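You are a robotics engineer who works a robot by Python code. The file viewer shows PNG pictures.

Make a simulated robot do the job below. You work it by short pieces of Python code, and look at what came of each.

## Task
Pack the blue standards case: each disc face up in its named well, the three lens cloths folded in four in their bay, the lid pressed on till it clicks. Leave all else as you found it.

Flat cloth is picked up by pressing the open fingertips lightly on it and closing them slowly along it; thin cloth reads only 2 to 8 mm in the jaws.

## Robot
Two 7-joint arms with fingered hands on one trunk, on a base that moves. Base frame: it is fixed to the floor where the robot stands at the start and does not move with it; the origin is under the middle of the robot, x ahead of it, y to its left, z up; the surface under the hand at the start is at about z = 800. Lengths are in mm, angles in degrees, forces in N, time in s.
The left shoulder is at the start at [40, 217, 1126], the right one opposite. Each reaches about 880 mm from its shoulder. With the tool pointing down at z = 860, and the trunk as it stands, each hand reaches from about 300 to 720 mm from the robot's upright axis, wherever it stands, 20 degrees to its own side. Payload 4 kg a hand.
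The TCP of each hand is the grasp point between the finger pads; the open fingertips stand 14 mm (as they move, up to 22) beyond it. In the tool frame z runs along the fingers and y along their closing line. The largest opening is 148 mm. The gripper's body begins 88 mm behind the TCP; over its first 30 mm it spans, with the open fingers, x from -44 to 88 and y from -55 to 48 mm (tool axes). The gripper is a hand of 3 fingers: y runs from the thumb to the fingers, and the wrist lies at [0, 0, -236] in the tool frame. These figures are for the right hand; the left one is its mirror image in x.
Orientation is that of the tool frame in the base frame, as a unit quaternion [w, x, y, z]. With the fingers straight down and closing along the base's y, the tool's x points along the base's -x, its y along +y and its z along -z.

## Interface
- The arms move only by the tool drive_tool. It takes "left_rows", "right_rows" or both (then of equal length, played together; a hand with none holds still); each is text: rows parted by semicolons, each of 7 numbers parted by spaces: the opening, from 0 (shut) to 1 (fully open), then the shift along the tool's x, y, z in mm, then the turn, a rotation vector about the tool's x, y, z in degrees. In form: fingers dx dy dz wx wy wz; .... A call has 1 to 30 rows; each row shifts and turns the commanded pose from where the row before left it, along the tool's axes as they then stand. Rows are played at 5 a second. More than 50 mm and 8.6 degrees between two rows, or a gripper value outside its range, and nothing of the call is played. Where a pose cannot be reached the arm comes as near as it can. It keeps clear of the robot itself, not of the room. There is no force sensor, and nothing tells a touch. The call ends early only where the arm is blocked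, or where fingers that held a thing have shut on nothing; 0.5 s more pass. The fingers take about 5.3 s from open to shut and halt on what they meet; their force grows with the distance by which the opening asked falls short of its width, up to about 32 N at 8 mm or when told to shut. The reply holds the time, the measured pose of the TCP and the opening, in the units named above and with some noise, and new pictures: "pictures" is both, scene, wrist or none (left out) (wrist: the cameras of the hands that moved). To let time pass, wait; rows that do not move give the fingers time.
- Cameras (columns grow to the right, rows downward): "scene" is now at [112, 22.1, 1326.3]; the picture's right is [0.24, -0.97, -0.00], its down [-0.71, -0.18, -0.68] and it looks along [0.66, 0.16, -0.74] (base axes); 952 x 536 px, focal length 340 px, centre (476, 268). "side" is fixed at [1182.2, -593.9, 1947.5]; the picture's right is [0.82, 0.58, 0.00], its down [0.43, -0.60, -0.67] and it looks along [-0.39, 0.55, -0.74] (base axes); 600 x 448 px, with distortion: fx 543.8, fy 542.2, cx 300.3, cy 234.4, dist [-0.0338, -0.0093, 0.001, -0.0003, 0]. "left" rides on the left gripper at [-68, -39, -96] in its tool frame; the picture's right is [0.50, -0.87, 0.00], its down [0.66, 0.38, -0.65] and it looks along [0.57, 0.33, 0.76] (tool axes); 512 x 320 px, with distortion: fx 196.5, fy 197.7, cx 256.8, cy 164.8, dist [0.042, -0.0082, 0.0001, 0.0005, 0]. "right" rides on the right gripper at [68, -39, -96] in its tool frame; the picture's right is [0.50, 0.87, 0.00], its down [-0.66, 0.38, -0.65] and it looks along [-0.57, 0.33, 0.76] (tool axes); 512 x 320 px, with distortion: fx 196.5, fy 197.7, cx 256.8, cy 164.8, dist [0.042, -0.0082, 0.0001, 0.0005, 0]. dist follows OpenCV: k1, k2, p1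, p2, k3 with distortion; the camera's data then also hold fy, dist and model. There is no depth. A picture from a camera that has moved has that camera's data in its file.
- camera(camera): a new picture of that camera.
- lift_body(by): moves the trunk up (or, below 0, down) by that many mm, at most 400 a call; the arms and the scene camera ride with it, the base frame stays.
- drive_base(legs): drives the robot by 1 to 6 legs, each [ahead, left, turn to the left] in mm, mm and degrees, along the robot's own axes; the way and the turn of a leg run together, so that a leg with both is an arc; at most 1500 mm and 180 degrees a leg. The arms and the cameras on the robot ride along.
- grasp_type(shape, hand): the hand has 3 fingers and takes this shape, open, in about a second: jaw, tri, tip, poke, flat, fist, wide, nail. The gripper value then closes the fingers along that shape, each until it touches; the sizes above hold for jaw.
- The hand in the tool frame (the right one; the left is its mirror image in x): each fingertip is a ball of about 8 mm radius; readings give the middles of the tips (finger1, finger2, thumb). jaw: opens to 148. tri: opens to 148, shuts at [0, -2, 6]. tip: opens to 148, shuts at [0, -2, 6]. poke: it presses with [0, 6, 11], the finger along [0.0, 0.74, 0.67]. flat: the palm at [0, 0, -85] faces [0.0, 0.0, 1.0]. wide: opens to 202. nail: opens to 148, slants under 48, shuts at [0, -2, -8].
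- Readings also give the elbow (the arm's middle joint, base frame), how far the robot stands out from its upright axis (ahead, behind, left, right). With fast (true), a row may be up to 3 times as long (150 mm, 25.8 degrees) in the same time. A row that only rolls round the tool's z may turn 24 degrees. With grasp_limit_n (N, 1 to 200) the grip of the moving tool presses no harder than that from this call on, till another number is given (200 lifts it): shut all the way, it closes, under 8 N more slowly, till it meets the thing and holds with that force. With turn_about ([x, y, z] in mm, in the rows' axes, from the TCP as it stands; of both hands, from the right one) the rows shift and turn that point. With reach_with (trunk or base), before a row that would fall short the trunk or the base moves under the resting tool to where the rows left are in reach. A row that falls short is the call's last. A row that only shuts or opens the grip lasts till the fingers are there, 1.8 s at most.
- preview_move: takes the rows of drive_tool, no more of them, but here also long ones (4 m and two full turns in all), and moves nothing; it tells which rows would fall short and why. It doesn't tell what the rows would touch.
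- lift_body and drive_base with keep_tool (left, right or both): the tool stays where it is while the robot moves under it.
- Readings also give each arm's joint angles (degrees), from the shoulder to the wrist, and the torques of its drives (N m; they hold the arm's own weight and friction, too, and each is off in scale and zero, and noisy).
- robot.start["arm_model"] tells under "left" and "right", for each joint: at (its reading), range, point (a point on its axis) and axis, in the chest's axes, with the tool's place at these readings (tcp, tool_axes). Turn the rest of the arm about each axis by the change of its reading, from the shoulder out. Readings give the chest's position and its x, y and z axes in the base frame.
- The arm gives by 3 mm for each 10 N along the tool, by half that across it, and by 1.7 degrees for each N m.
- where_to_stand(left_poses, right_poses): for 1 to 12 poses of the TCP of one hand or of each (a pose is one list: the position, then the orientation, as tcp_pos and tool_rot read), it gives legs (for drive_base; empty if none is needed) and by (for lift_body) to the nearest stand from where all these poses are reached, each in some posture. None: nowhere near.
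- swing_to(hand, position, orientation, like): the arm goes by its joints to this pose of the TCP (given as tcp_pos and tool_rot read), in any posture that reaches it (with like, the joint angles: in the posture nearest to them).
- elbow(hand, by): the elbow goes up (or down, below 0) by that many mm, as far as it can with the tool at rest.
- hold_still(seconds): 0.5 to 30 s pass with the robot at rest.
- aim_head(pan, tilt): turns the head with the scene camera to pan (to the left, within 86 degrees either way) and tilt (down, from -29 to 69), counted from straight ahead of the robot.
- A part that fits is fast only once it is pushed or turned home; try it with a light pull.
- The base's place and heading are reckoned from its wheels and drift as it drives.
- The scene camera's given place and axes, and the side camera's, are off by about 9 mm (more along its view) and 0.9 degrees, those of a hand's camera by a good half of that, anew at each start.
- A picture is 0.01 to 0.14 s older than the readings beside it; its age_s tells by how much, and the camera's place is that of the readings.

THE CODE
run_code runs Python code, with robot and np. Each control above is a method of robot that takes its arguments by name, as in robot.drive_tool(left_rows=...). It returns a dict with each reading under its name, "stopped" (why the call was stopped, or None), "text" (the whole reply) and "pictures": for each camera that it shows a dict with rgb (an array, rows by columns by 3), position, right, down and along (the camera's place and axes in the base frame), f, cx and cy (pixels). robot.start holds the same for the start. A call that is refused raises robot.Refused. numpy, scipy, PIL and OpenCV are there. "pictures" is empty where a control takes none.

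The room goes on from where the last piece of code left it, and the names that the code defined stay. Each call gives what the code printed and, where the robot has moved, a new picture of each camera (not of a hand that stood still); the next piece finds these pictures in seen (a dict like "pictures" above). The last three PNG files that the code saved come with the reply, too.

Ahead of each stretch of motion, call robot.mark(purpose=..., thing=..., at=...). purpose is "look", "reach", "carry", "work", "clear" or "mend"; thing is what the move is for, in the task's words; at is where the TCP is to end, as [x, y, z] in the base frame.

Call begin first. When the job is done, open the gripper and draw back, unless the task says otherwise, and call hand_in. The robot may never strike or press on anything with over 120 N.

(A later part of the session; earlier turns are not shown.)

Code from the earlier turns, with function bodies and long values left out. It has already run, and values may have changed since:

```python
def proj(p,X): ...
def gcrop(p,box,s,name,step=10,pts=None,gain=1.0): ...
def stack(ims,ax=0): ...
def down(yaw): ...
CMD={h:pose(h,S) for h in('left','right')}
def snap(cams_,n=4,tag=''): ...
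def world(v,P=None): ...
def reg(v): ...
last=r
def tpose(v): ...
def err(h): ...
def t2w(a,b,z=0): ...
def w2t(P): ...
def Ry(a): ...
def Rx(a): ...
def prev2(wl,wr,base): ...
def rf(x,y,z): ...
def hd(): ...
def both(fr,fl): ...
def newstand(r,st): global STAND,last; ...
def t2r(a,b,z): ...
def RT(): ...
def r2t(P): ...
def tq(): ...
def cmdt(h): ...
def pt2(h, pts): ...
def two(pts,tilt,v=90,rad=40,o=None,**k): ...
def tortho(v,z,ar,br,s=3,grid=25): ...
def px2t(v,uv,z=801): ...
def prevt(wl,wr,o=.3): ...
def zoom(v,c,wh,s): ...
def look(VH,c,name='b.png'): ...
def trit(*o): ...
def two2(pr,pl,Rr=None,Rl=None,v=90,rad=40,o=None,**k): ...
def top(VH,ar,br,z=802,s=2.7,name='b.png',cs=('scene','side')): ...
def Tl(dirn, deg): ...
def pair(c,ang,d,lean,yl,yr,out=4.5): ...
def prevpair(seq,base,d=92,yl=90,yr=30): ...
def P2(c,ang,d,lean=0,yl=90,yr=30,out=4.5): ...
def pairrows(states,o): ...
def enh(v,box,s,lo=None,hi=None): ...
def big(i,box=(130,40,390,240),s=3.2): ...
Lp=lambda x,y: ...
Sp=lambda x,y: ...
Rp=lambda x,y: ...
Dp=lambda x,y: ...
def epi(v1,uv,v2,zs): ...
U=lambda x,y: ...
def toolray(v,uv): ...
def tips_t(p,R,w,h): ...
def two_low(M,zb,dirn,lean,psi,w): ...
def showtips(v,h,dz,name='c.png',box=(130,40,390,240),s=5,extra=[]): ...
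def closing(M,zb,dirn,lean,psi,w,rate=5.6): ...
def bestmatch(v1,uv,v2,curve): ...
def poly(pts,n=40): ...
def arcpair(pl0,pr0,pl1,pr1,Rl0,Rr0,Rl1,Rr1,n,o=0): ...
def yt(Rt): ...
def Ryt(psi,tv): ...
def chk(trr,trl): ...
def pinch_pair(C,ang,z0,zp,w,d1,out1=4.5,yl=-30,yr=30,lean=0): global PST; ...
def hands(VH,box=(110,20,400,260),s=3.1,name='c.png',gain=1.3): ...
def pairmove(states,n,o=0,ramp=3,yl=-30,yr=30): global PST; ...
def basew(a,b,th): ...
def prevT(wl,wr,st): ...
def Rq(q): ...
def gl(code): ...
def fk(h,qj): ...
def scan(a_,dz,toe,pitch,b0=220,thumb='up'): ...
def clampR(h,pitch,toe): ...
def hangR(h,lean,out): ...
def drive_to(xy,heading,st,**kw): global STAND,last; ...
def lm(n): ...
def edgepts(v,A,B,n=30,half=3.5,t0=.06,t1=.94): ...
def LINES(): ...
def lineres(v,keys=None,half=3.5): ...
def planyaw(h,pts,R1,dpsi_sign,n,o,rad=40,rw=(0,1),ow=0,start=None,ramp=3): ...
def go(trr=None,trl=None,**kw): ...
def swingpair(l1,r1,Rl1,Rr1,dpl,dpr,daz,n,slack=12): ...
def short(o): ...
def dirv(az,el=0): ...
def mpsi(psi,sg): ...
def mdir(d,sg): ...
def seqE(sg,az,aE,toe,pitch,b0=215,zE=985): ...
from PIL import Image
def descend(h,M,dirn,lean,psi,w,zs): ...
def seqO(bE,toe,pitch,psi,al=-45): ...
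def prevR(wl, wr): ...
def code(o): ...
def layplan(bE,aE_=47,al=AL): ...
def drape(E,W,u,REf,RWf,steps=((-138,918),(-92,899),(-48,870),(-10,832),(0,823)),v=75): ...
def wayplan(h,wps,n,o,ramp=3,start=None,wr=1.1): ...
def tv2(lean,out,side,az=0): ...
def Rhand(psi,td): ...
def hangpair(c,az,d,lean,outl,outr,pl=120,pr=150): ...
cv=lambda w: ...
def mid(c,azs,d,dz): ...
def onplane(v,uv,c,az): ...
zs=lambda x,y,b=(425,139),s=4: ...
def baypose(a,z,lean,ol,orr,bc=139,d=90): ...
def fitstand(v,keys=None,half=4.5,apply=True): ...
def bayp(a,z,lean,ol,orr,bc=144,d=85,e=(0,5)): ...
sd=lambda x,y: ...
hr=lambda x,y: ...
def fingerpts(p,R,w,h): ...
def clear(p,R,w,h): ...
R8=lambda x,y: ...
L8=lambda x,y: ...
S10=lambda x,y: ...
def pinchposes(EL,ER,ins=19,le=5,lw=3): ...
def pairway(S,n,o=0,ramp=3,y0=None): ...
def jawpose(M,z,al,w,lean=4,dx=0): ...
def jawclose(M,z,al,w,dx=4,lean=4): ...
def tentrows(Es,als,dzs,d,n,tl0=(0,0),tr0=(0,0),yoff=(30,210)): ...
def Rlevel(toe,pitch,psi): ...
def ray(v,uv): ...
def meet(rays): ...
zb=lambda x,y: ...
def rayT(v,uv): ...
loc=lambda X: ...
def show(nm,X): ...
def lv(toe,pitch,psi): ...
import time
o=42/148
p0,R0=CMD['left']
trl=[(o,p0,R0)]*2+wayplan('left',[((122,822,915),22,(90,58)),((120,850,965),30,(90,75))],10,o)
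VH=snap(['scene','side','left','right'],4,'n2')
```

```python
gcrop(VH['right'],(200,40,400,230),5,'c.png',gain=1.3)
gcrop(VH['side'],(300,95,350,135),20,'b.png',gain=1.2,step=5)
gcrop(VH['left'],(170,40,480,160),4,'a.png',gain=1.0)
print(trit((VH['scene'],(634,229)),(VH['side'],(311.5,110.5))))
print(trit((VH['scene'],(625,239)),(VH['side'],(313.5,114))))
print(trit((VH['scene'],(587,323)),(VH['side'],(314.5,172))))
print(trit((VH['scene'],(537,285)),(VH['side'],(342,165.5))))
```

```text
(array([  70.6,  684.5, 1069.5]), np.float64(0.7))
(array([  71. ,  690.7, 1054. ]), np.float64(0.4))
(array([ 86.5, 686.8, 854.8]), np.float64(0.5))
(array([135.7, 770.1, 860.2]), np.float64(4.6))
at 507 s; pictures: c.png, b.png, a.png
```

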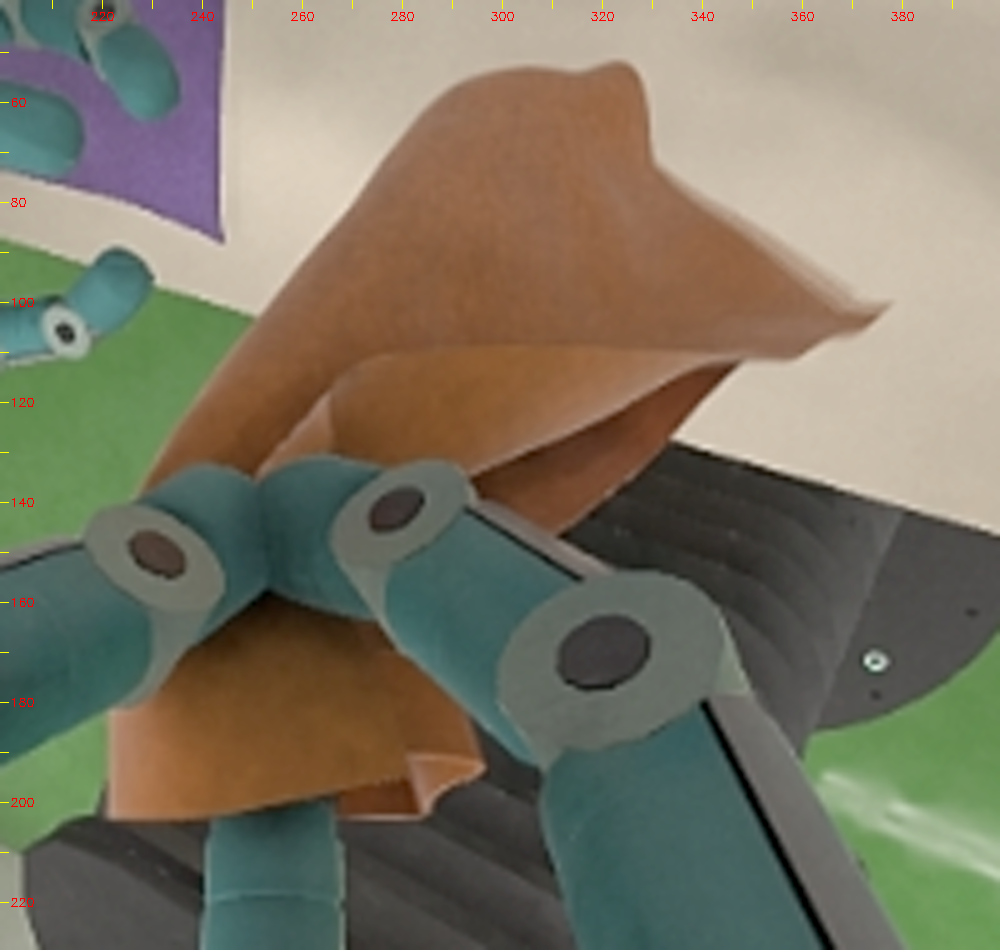

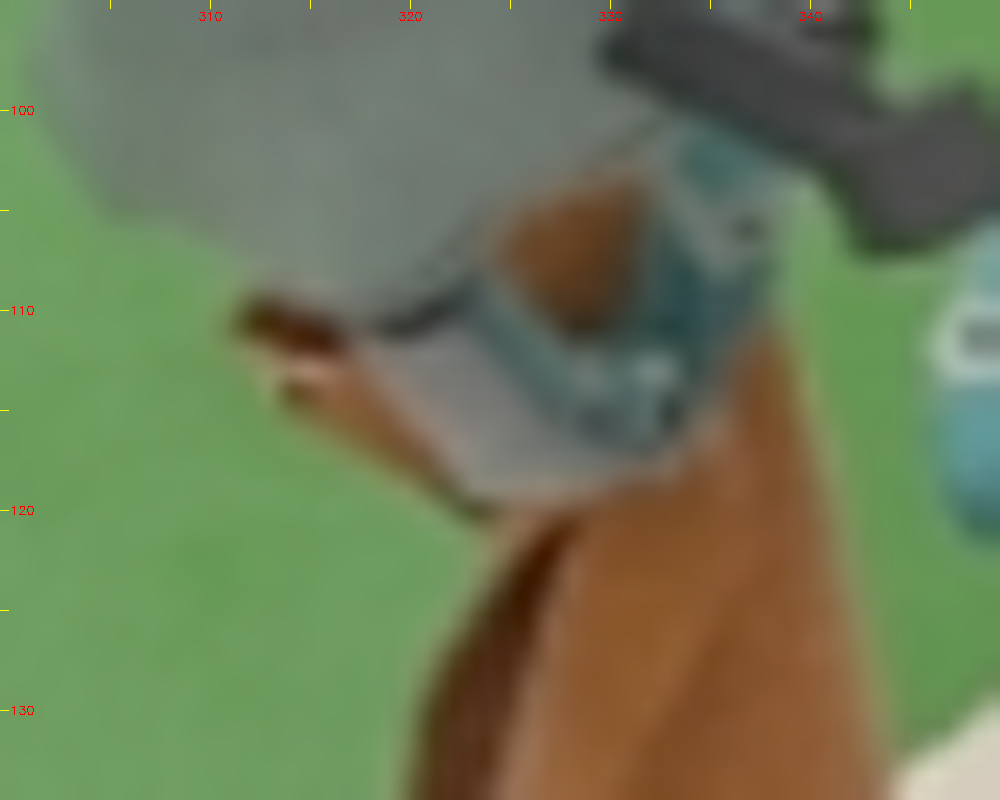

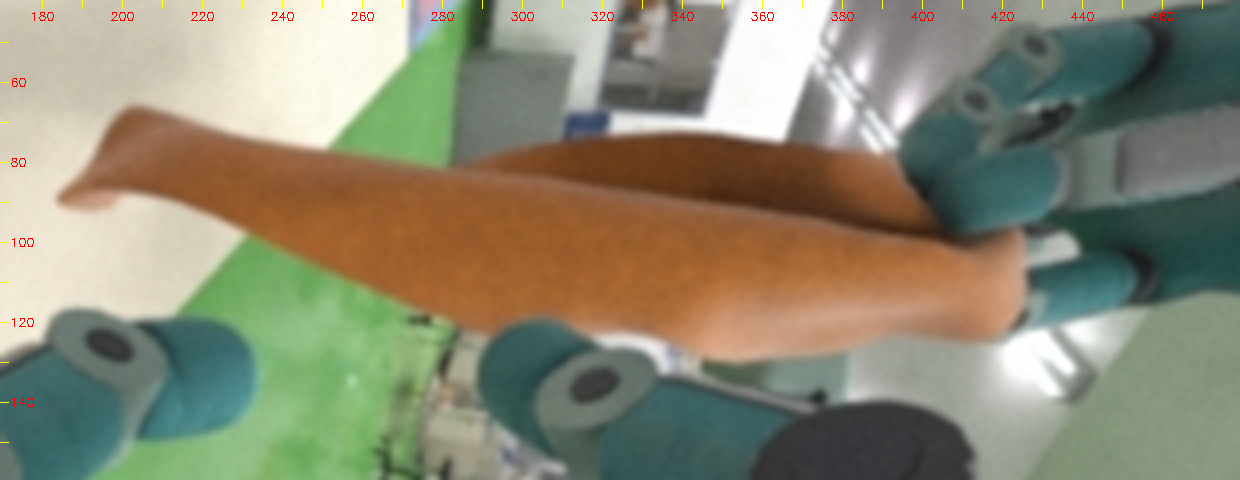

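```python
for p in[(125,700,1070),(100,700,1065),(125,660,1065)]:
  for ps in(150,120,90):
    for td in((270,10),(270,0),(90,10)):
        print(p,ps,td,code(prevt(None,[(p,Rhand(ps,td))],0)))
print(robot.start['arm_model']['right'])
```

```text
(125, 700, 1070) 150 (270, 10) ok
(125, 700, 1070) 150 (270, 0) ok
(125, 700, 1070) 150 (90, 10) ok
(125, 700, 1070) 120 (270, 10) ok
(125, 700, 1070) 120 (270, 0) ok
(125, 700, 1070) 120 (90, 10) ok
(125, 700, 1070) 90 (270, 10) ok
(125, 700, 1070) 90 (270, 0) ok
(125, 700, 1070) 90 (90, 10) ok
(100, 700, 1065) 150 (270, 10) ok
(100, 700, 1065) 150 (270, 0) ok
(100, 700, 1065) 150 (90, 10) ok
(100, 700, 1065) 120 (270, 10) ok
(100, 700, 1065) 120 (270, 0) ok
(100, 700, 1065) 120 (90, 10) ok
(100, 700, 1065) 90 (270, 10) ok
(100, 700, 1065) 90 (270, 0) ok
(100, 700, 1065) 90 (90, 10) ok
(125, 660, 1065) 150 (270, 10) ok
(125, 660, 1065) 150 (270, 0) ok
(125, 660, 1065) 150 (90, 10) ok
(125, 660, 1065) 120 (270, 10) ok
(125, 660, 1065) 120 (270, 0) ok
(125, 660, 1065) 120 (90, 10) ok
(125, 660, 1065) 90 (270, 10) ok
(125, 660, 1065) 90 (270, 0) ok
(125, 660, 1065) 90 (90, 10) ok
{'at': [110.28, 29.97, -94.96, 109.54, -106.48, 108.03, 134.04], 'range': [[-66.0, 170.0], [-23.0, 147.0], [-147.0, 147.0], [2.0, 144.0], [-164.0, 164.0], [-164.0, 164.0], [-172.0, 172.0]], 'point': [[34.7, -147.1, 0.9], [34.7, -217.3, 0.9], [123.5, -272.0, 34.1], [345.8, -373.9, 114.6], [391.3, -292.2, 123.0], [428.4, -107.0, 120.6], [428.9, -106.8, 65.6]], 'axis': [[0.0, -1.0, -0.0006], [0.351, 0.0006, -0.9364], [0.8112, -0.4998, 0.3037], [-0.3092, 0.0743, 0.9481], [0.1965, 0.9804, -0.0127], [-0.5984, 0.6236, -0.5031], [0.0087, 0.0037, -1.0]], 'slides': [False, False, False, False, False, False, False], 'tcp': [430.4, -106.1, -115.0], 'tool_axes': [[-1.0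, -0.0013, -0.0087], [-0.0013, 1.0, 0.0037], [0.0087, 0.0037, -1.0]]}
at 509 s; pictures: scene, side
```

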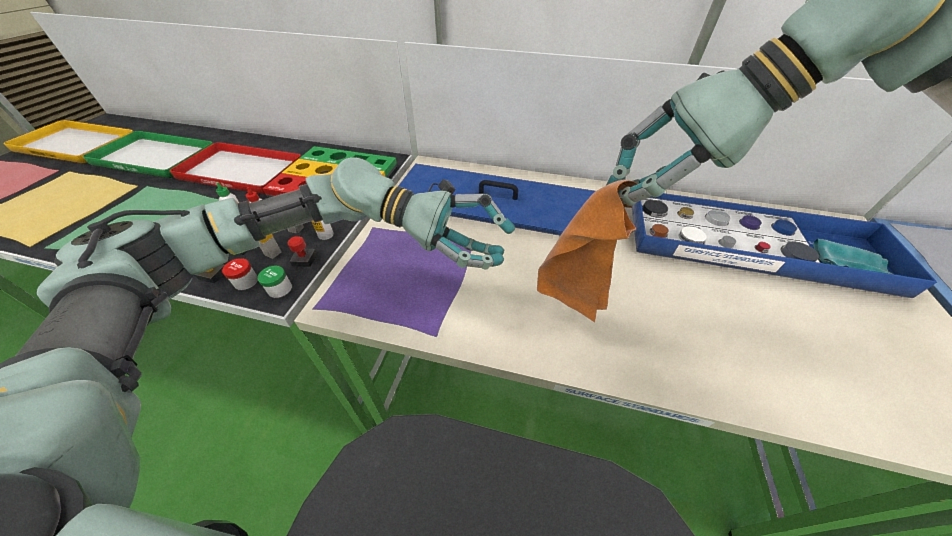

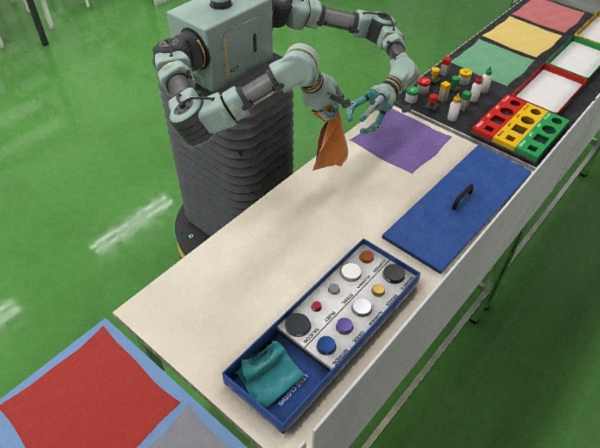

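```python
trr=wayplan('right',[((125,690,1075),120,(90,2))],10,0)
chk(trr,None)
robot.mark(purpose='work',thing='orange lens cloth',at=[float(x) for x in trr[-1][1]])
r=go(trr,None)
time.sleep(2.0)
VH=snap(['scene','side','left','right'],4,'n3')
gcrop(VH['scene'],(520,150,700,340),5,'a.png',gain=1.2)
gcrop(VH['side'],(290,75,400,195),8,'b.png',gain=1.2)
hands(VH,(0,0,512,320),1.8)
```

```text
right max step 2.4 max turn 6.4 10
right t 512.3 tcp [ 556.3  433.4 1075. ] err [-0.3  2.3  0. ] [0.  0.1 0.2] w 0.0 tips [[6.2, 1.9, 7.5], [-8.3, 6.2, 8.0], [-0.1, -5.9, 6.7]] q [114, 20, -92, 84, -113, 124, -9]
["right joints allow a turn about the tool's z of: [200.0, -160.0]"]
at 513 s; pictures: scene, right, side, a.png, b.png, c.png
```

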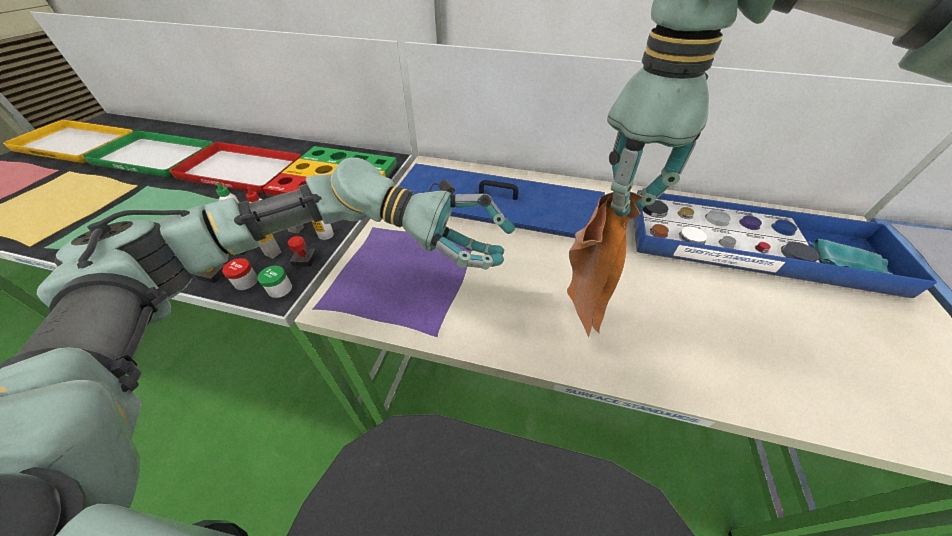

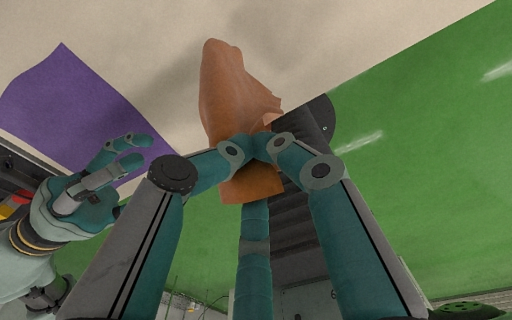

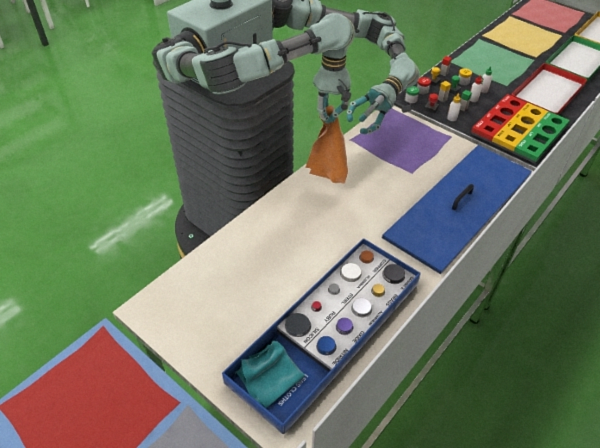

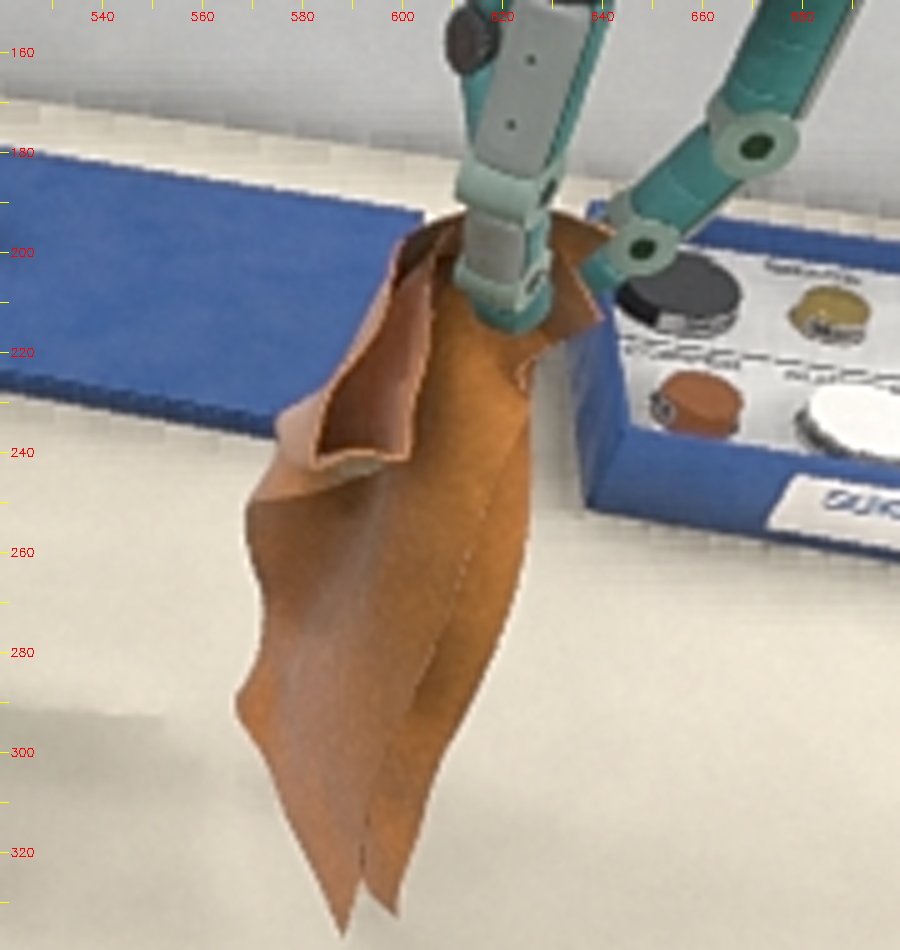

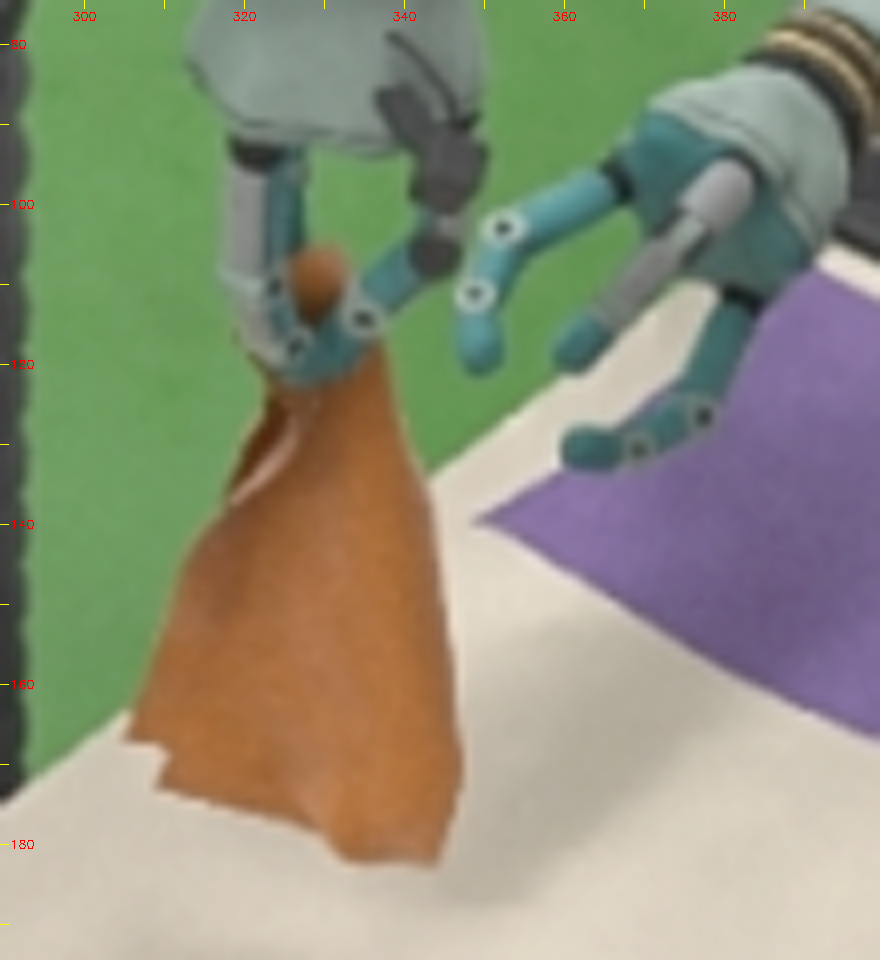

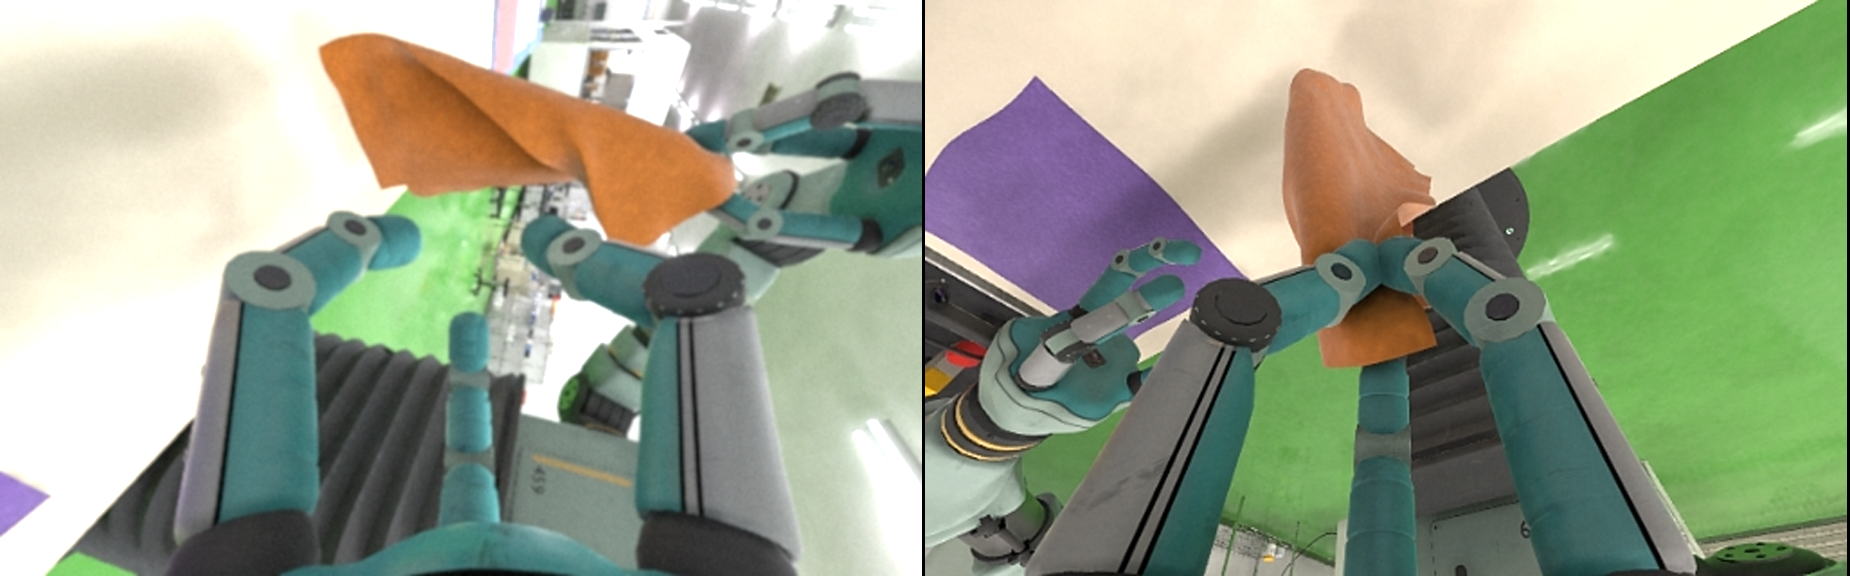

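```python
VH=snap(['scene','side','left','right'],4,'n4')
gcrop(VH['left'],(270,40,440,160),6,'a.png',gain=1.0)
gcrop(VH['scene'],(555,180,655,270),10,'b.png',gain=1.2,step=5)
gcrop(VH['right'],(205,150,305,220),10,'c.png',gain=1.3,step=5)
```

```text
at 513 s; pictures: a.png, b.png, c.png
```

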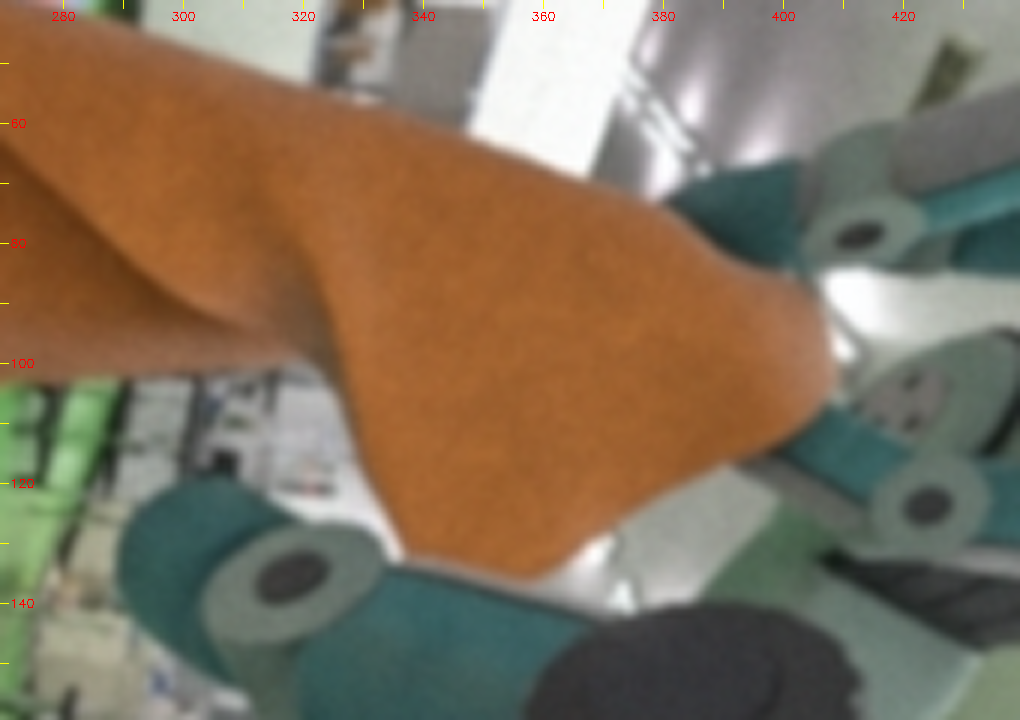

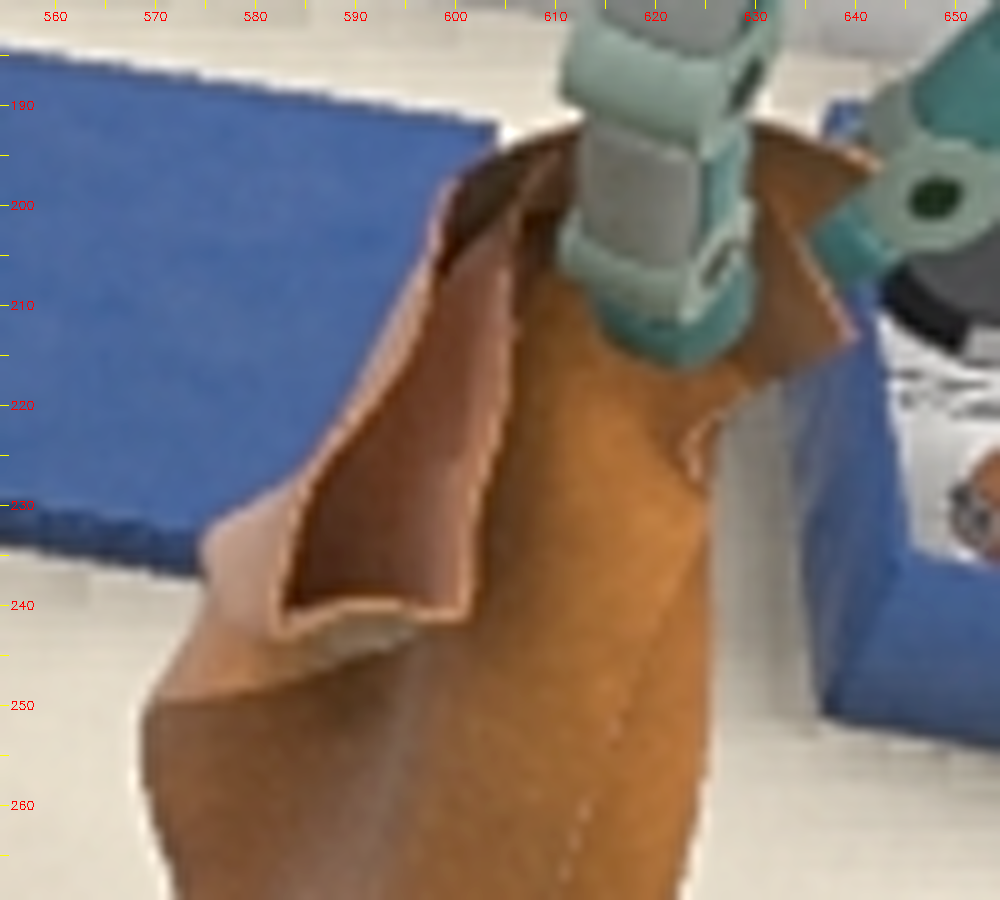

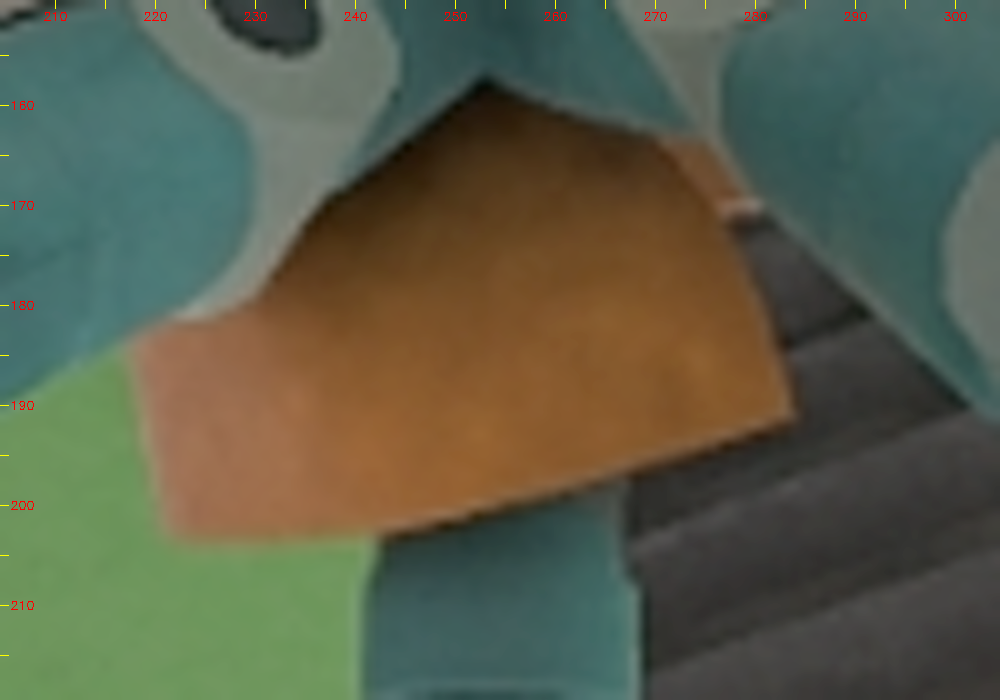

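```python
print('W outer',trit((VH['scene'],(583,243)),(VH['left'],(342,145))))
print('fold root',trit((VH['scene'],(575,235)),(VH['left'],(320,82))))
print('top',trit((VH['scene'],(599,199)),(VH['left'],(408,105))))
print('mid edge',[trit((VH['scene'],(589,221)),(VH['left'],u)) for u in((390,117),(380,122),(370,128))])
print('P',trit((VH['scene'],(588,337)),(VH['side'],(309,173))),'Q',trit((VH['scene'],(599,333)),(VH['side'],(305,167))))
q=world(reg(VH['scene'])); print(w2t(q['position']),q['position'][2])
```

```text
W outer (array([  67.6,  736.9, 1037.2]), np.float64(1.6))
fold root (array([134.8, 740. , 995.9]), np.float64(0.3))
top (array([ 114.2,  727.7, 1079.9]), np.float64(5.1))
mid edge [(array([  99.3,  734.1, 1062.9]), np.float64(11.2)), (array([  95.3,  733.9, 1060.1]), np.float64(5.7)), (array([  90.3,  734.2, 1057.5]), np.float64(0.3))]
P (array([ 68.4, 682.6, 842.8]), np.float64(0.3)) Q (array([ 61.2, 672. , 869.6]), np.float64(0.4))
[[-269.2  792.1]] 1323.9507158534993
at 513 s; pictures: none, as the robot has not moved
```

```python
print(code(prevt([((175,790,1040),Rlevel(-90,4,120)),((175,729,1040),Rlevel(-90,4,120))],[((125,690,1075),down(30))],.38)))
o=56/148
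trr=wayplan('right',[((125,690,1075),30,(0,2))],15,0,ramp=5)
trl=wayplan('left',[((150,828,1010),30,(90,81)),((175,792,1040),30,(90,86))],15,o,ramp=4)
chk(trr,trl)
robot.mark(purpose='reach',thing='orange lens cloth',at=[float(x) for x in t2r(175,729,1040)])
r=go(trr,trl)
time.sleep(2.5)
VH=snap(['scene','side','left','right'],4,'n5')
gcrop(VH['scene'],(480,140,700,340),5,'a.png',gain=1.2)
gcrop(VH['side'],(290,75,400,195),8,'b.png',gain=1.2)
hands(VH,(0,0,512,320),1.8)
```

```text
Traceback (most recent call last):
  File "code212", line 1, in <module>
    print(code(prevt([((175,790,1040),Rlevel(-90,4,120)),((175,729,1040),Rlevel(-90,4,120))],[((125,690,1075),down(30))],.38)))
               ~~~~~^^^^^^^^^^^^^^^^^^^^^^^^^^^^^^^^^^^^^^^^^^^^^^^^^^^^^^^^^^^^^^^^^^^^^^^^^^^^^^^^^^^^^^^^^^^^^^^^^^^^^^^^^
  File "code55", line 10, in prevt
    return [l[:230] for l in robot.preview_move(**kw)['text'].split('\n') if 'fingertips' not in l]
                             ~~~~~~~~~~~~~~~~~~^^^^^^
Refused: give rows for one hand, or as many for the one as for the other
at 513 s; pictures: none, as the robot has not moved
```

```python
cd=code(prevt([((175,790,1040),Rlevel(-90,4,120)),((175,729,1040),Rlevel(-90,4,120))],[((125,690,1075),down(75)),((125,690,1075),down(30))],.38)); print(cd)
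assert cd=='ok'
o=56/148
trr=wayplan('right',[((125,690,1075),30,(0,2))],15,0,ramp=5)
trl=wayplan('left',[((150,828,1010),30,(90,81)),((175,792,1040),30,(90,86))],15,o,ramp=4)
chk(trr,trl)
robot.mark(purpose='reach',thing='orange lens cloth',at=[float(x) for x in t2r(175,729,1040)])
r=go(trr,trl)
time.sleep(2.5)
VH=snap(['scene','side','left','right'],4,'n5')
gcrop(VH['scene'],(480,140,700,340),5,'a.png',gain=1.2)
gcrop(VH['side'],(290,75,400,195),8,'b.png',gain=1.2)
hands(VH,(0,0,512,320),1.8)
```

```text
ok
right max step 0.0 max turn 8.6 15
left max step 9.8 max turn 1.0 15
dist [193. 190. 185. 179. 172. 166. 159. 153. 147. 140. 134. 128. 123. 120. 119.]
right t 517.1 tcp [ 556.2  432.6 1074.5] err [-0.4  1.5 -0.5] [-0.3  0.1  0.2] w 0.0 tips [[6.2, 1.9, 7.5], [-8.3, 6.2, 8.0], [-0.1, -5.9, 6.7]] q [107, 20, -82, 82, -124, 136, 75]
left t 517.1 tcp [ 615.1  529.  1040.2] err [-0.6  0.9  0.2] [-0.2 -0.  -0.2] w 54.9 tips [[-30.8, 17.7, 6.3], [30.2, 17.2, 6.4], [-0.8, -36.0, 6.3]] q [70, 38, -67, 85, -45, 57, -61]
["left joints allow a turn about the tool's z of: [120.0, -290.0]", "right joints allow a turn about the tool's z of: [110.0, -250.0]"]
at 518 s; pictures: scene, right, left, side, a.png, b.png, c.png
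```

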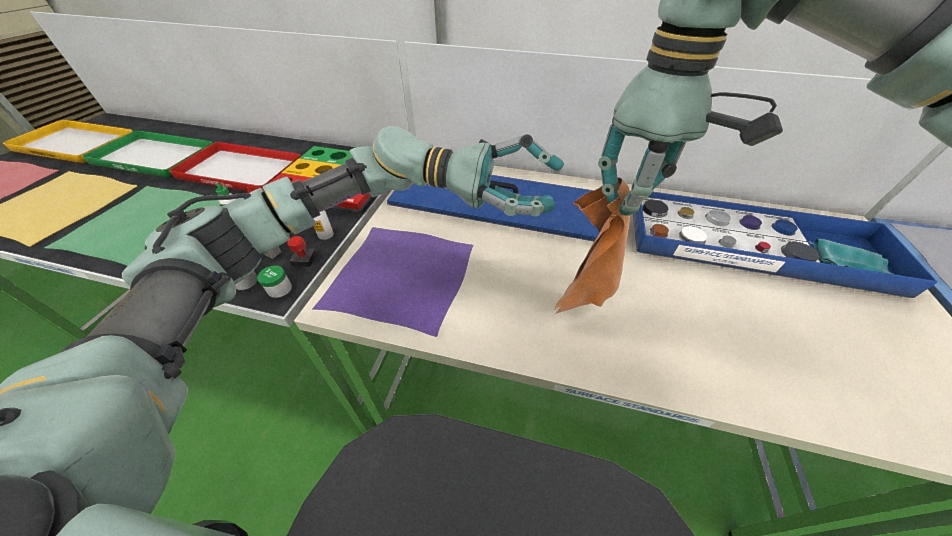

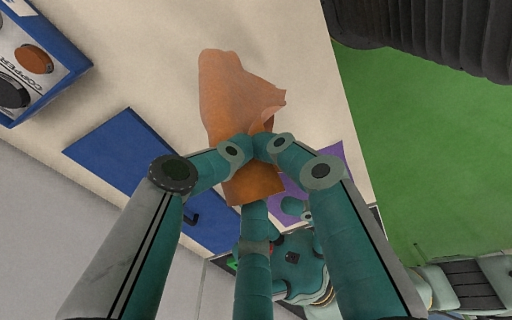

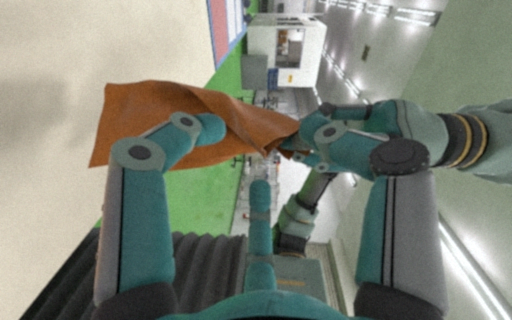

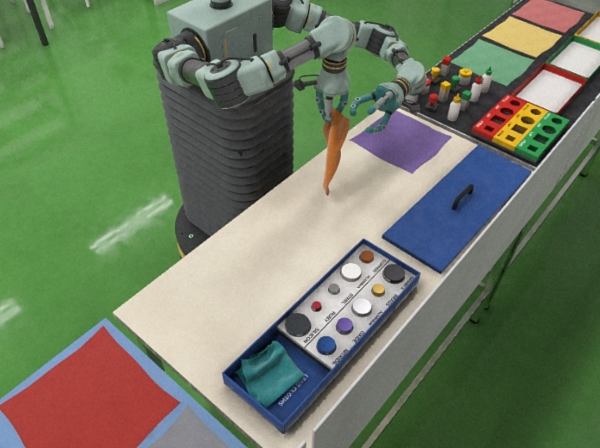

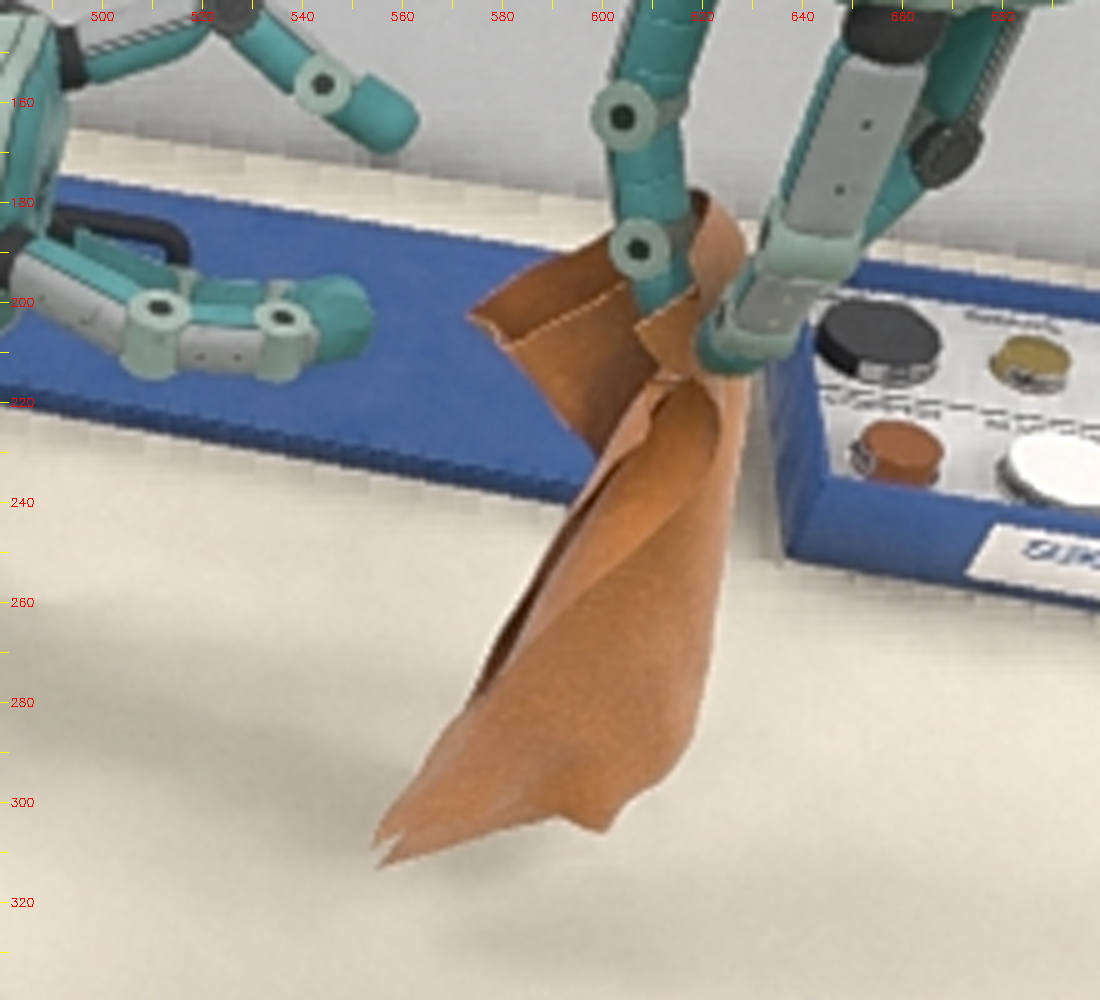

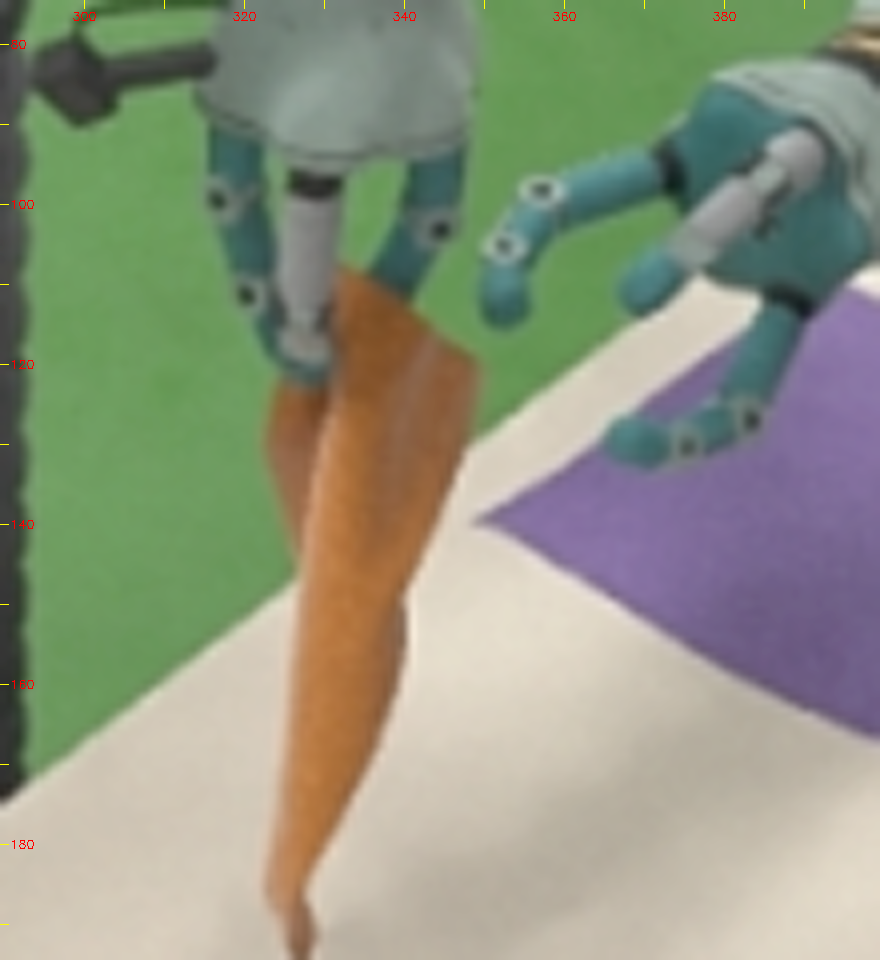

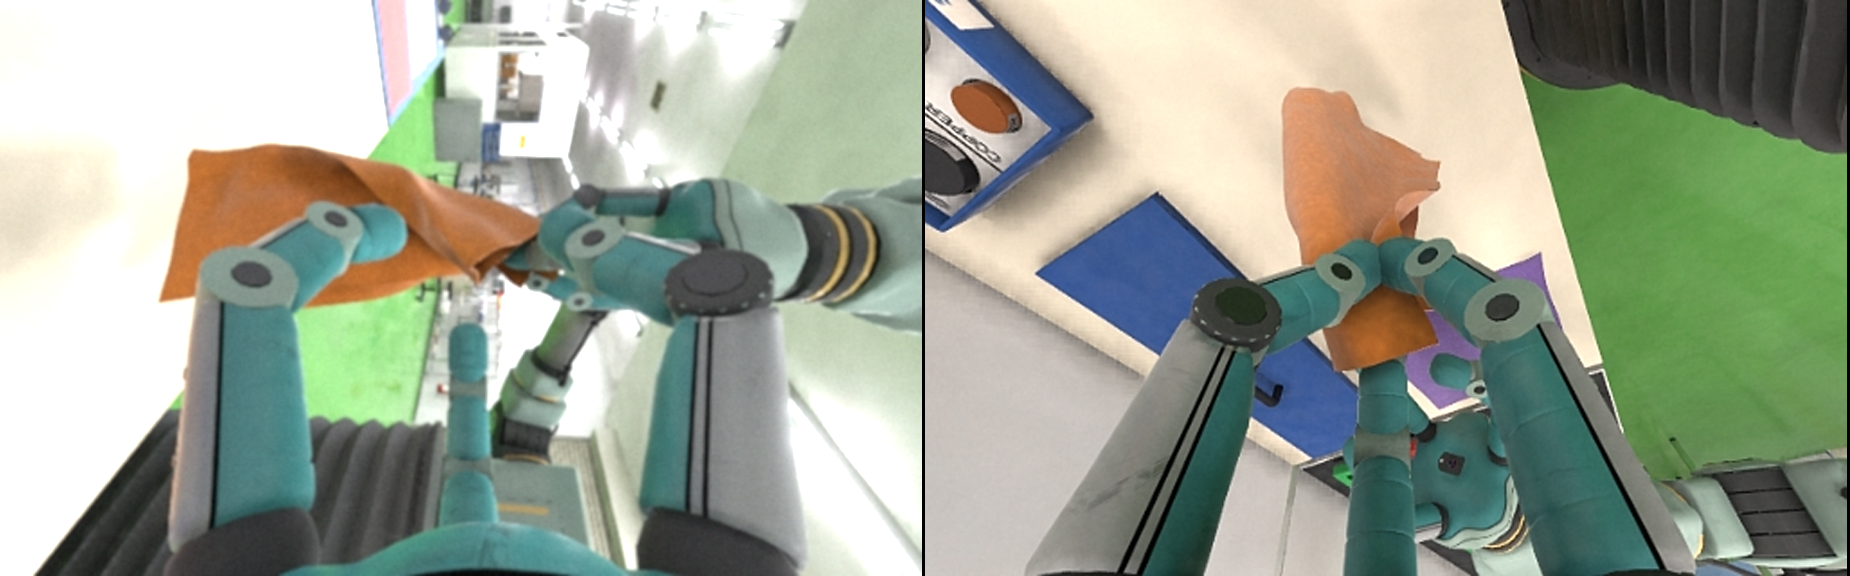

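```python
VH=snap(['scene','side','left','right'],4,'n6')
gcrop(VH['left'],(210,90,330,190),8,'a.png',gain=1.3,step=5)
gcrop(VH['scene'],(540,160,650,250),9,'b.png',gain=1.2,step=5)
print('Wo',trit((VH['scene'],(573.3,203)),(VH['left'],(263,150))),trit((VH['scene'],(573.3,203)),(VH['side'],(349,119.5))),trit((VH['scene'],(573.3,203)),(VH['side'],(349,119.5)),(VH['left'],(263,150))))
print('Wi',trit((VH['scene'],(580.5,209)),(VH['left'],(266,156))))
q=world(reg(VH['scene'])); pp,RR=tpose(VH['left']); T=np.array(last['left_fingertips'])@RR.T+pp
Tt=np.array([r2t(x) for x in T]); print(Tt.round(1), proj(q,np.array([t2w(*t) for t in Tt])).round(1))
```

```text
Wo (array([ 150.7,  752. , 1039.4]), np.float64(0.6)) (array([ 148.4,  752.1, 1039.9]), np.float64(0.3)) (array([ 149.4,  751.4, 1039.9]), np.float64(1.3))
Wi (array([ 136. ,  741.9, 1041.9]), np.float64(0.8))
[[ 191.2  788.4 1009.6]
 [ 138.6  786.4 1040.5]
 [ 192.1  784.3 1071. ]] [[547.3 200. ]
 [548.4 203.2]
 [557.  164.6]]
at 518 s; pictures: a.png, b.png
```

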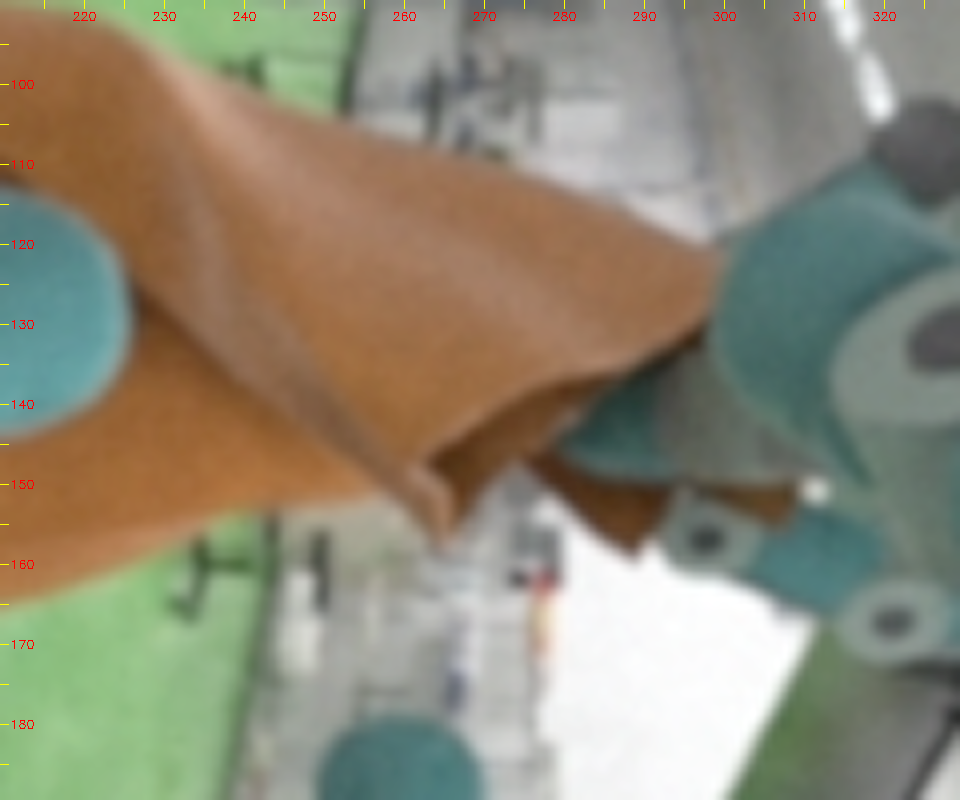

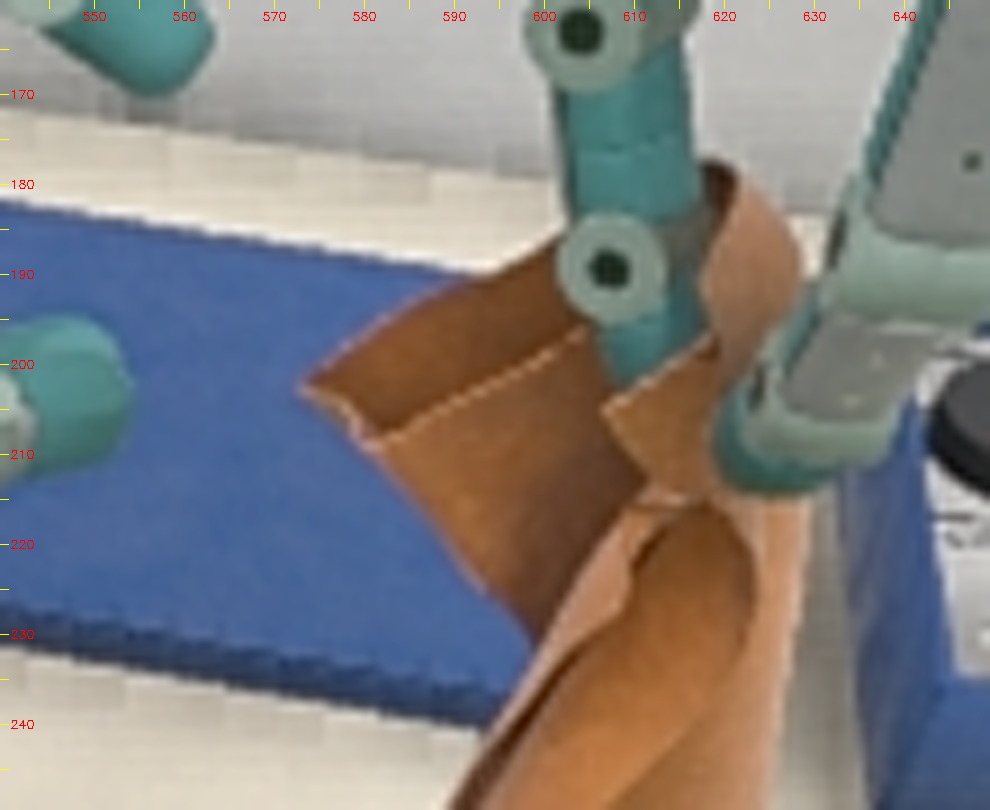

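```python
def curve3(va,pa,vb,pb):
    pb=np.array(pb,float); s=np.r_[0,np.cumsum(np.linalg.norm(np.diff(pb,axis=0),axis=1))]; ss=np.linspace(0,s[-1],60); PB=np.c_[np.interp(ss,s,pb[:,0]),np.interp(ss,s,pb[:,1])]
    for u in pa:
        res=[trit((va,u),(vb,w)) for w in PB]; i=int(np.argmin([r_[1] for r_ in res])); print(u,PB[i].round(1),res[i][0].round(1),res[i][1])
print('outer top'); curve3(VH['scene'],[(578,198),(584,194),(592,190),(601,186)],VH['left'],[(262,147),(270,141),(278,137),(287,135),(297,129),(305,124)])
print('inner top'); curve3(VH['scene'],[(586,207),(594,202),(603,197)],VH['left'],[(266,155),(270,150),(275,146),(282,141),(290,135)])
print('inner fold'); curve3(VH['scene'],[(585,215),(591,223),(599,231)],VH['left'],[(264,157),(255,149),(243,139),(228,127),(215,115)])
print('outer fold'); curve3(VH['side'],[(348.5,125),(347,132),(344,140)],VH['left'],[(261,148),(250,137),(238,122),(232,108),(228,98)])
```

```text
outer top
(578, 198) [268.  142.5] [ 156.2  747.2 1044.1] 0.1
(584, 194) [276.7 137.6] [ 157.2  740.6 1051.6] 0.1
(592, 190) [286.4 135.1] [ 155.   732.  1060.9] 0.0
(601, 186) [294.4 130.6] [ 154.5  722.3 1069.1] 0.0
inner top
(586, 207) [268.3 152.1] [ 137.   735.7 1044.7] 0.1
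(594, 202) [276.3 145.1] [ 139.8  727.1 1052.5] 0.0
(603, 197) [284.5 139.2] [ 141.3  717.7 1061.1] 0.1
inner fold
(585, 215) [252.5 146.9] [ 140.7  733.4 1028.7] 0.0
(591, 223) [237.3 134.4] [ 146.7  721.2 1012. ] 0.0
(599, 231) [229.6 128.3] [ 145.1  707.1 1001.4] 0.0
outer fold
(348.5, 125) [253. 140.] [ 154.7  742.  1030. ] 0.2
(347, 132) [240.4 125. ] [ 161.4  728.  1017.1] 0.1
(344, 140) [231.8 107.6] [ 168.5  706.6 1005.8] 0.1
at 518 s; pictures: none, as the robot has not moved
```

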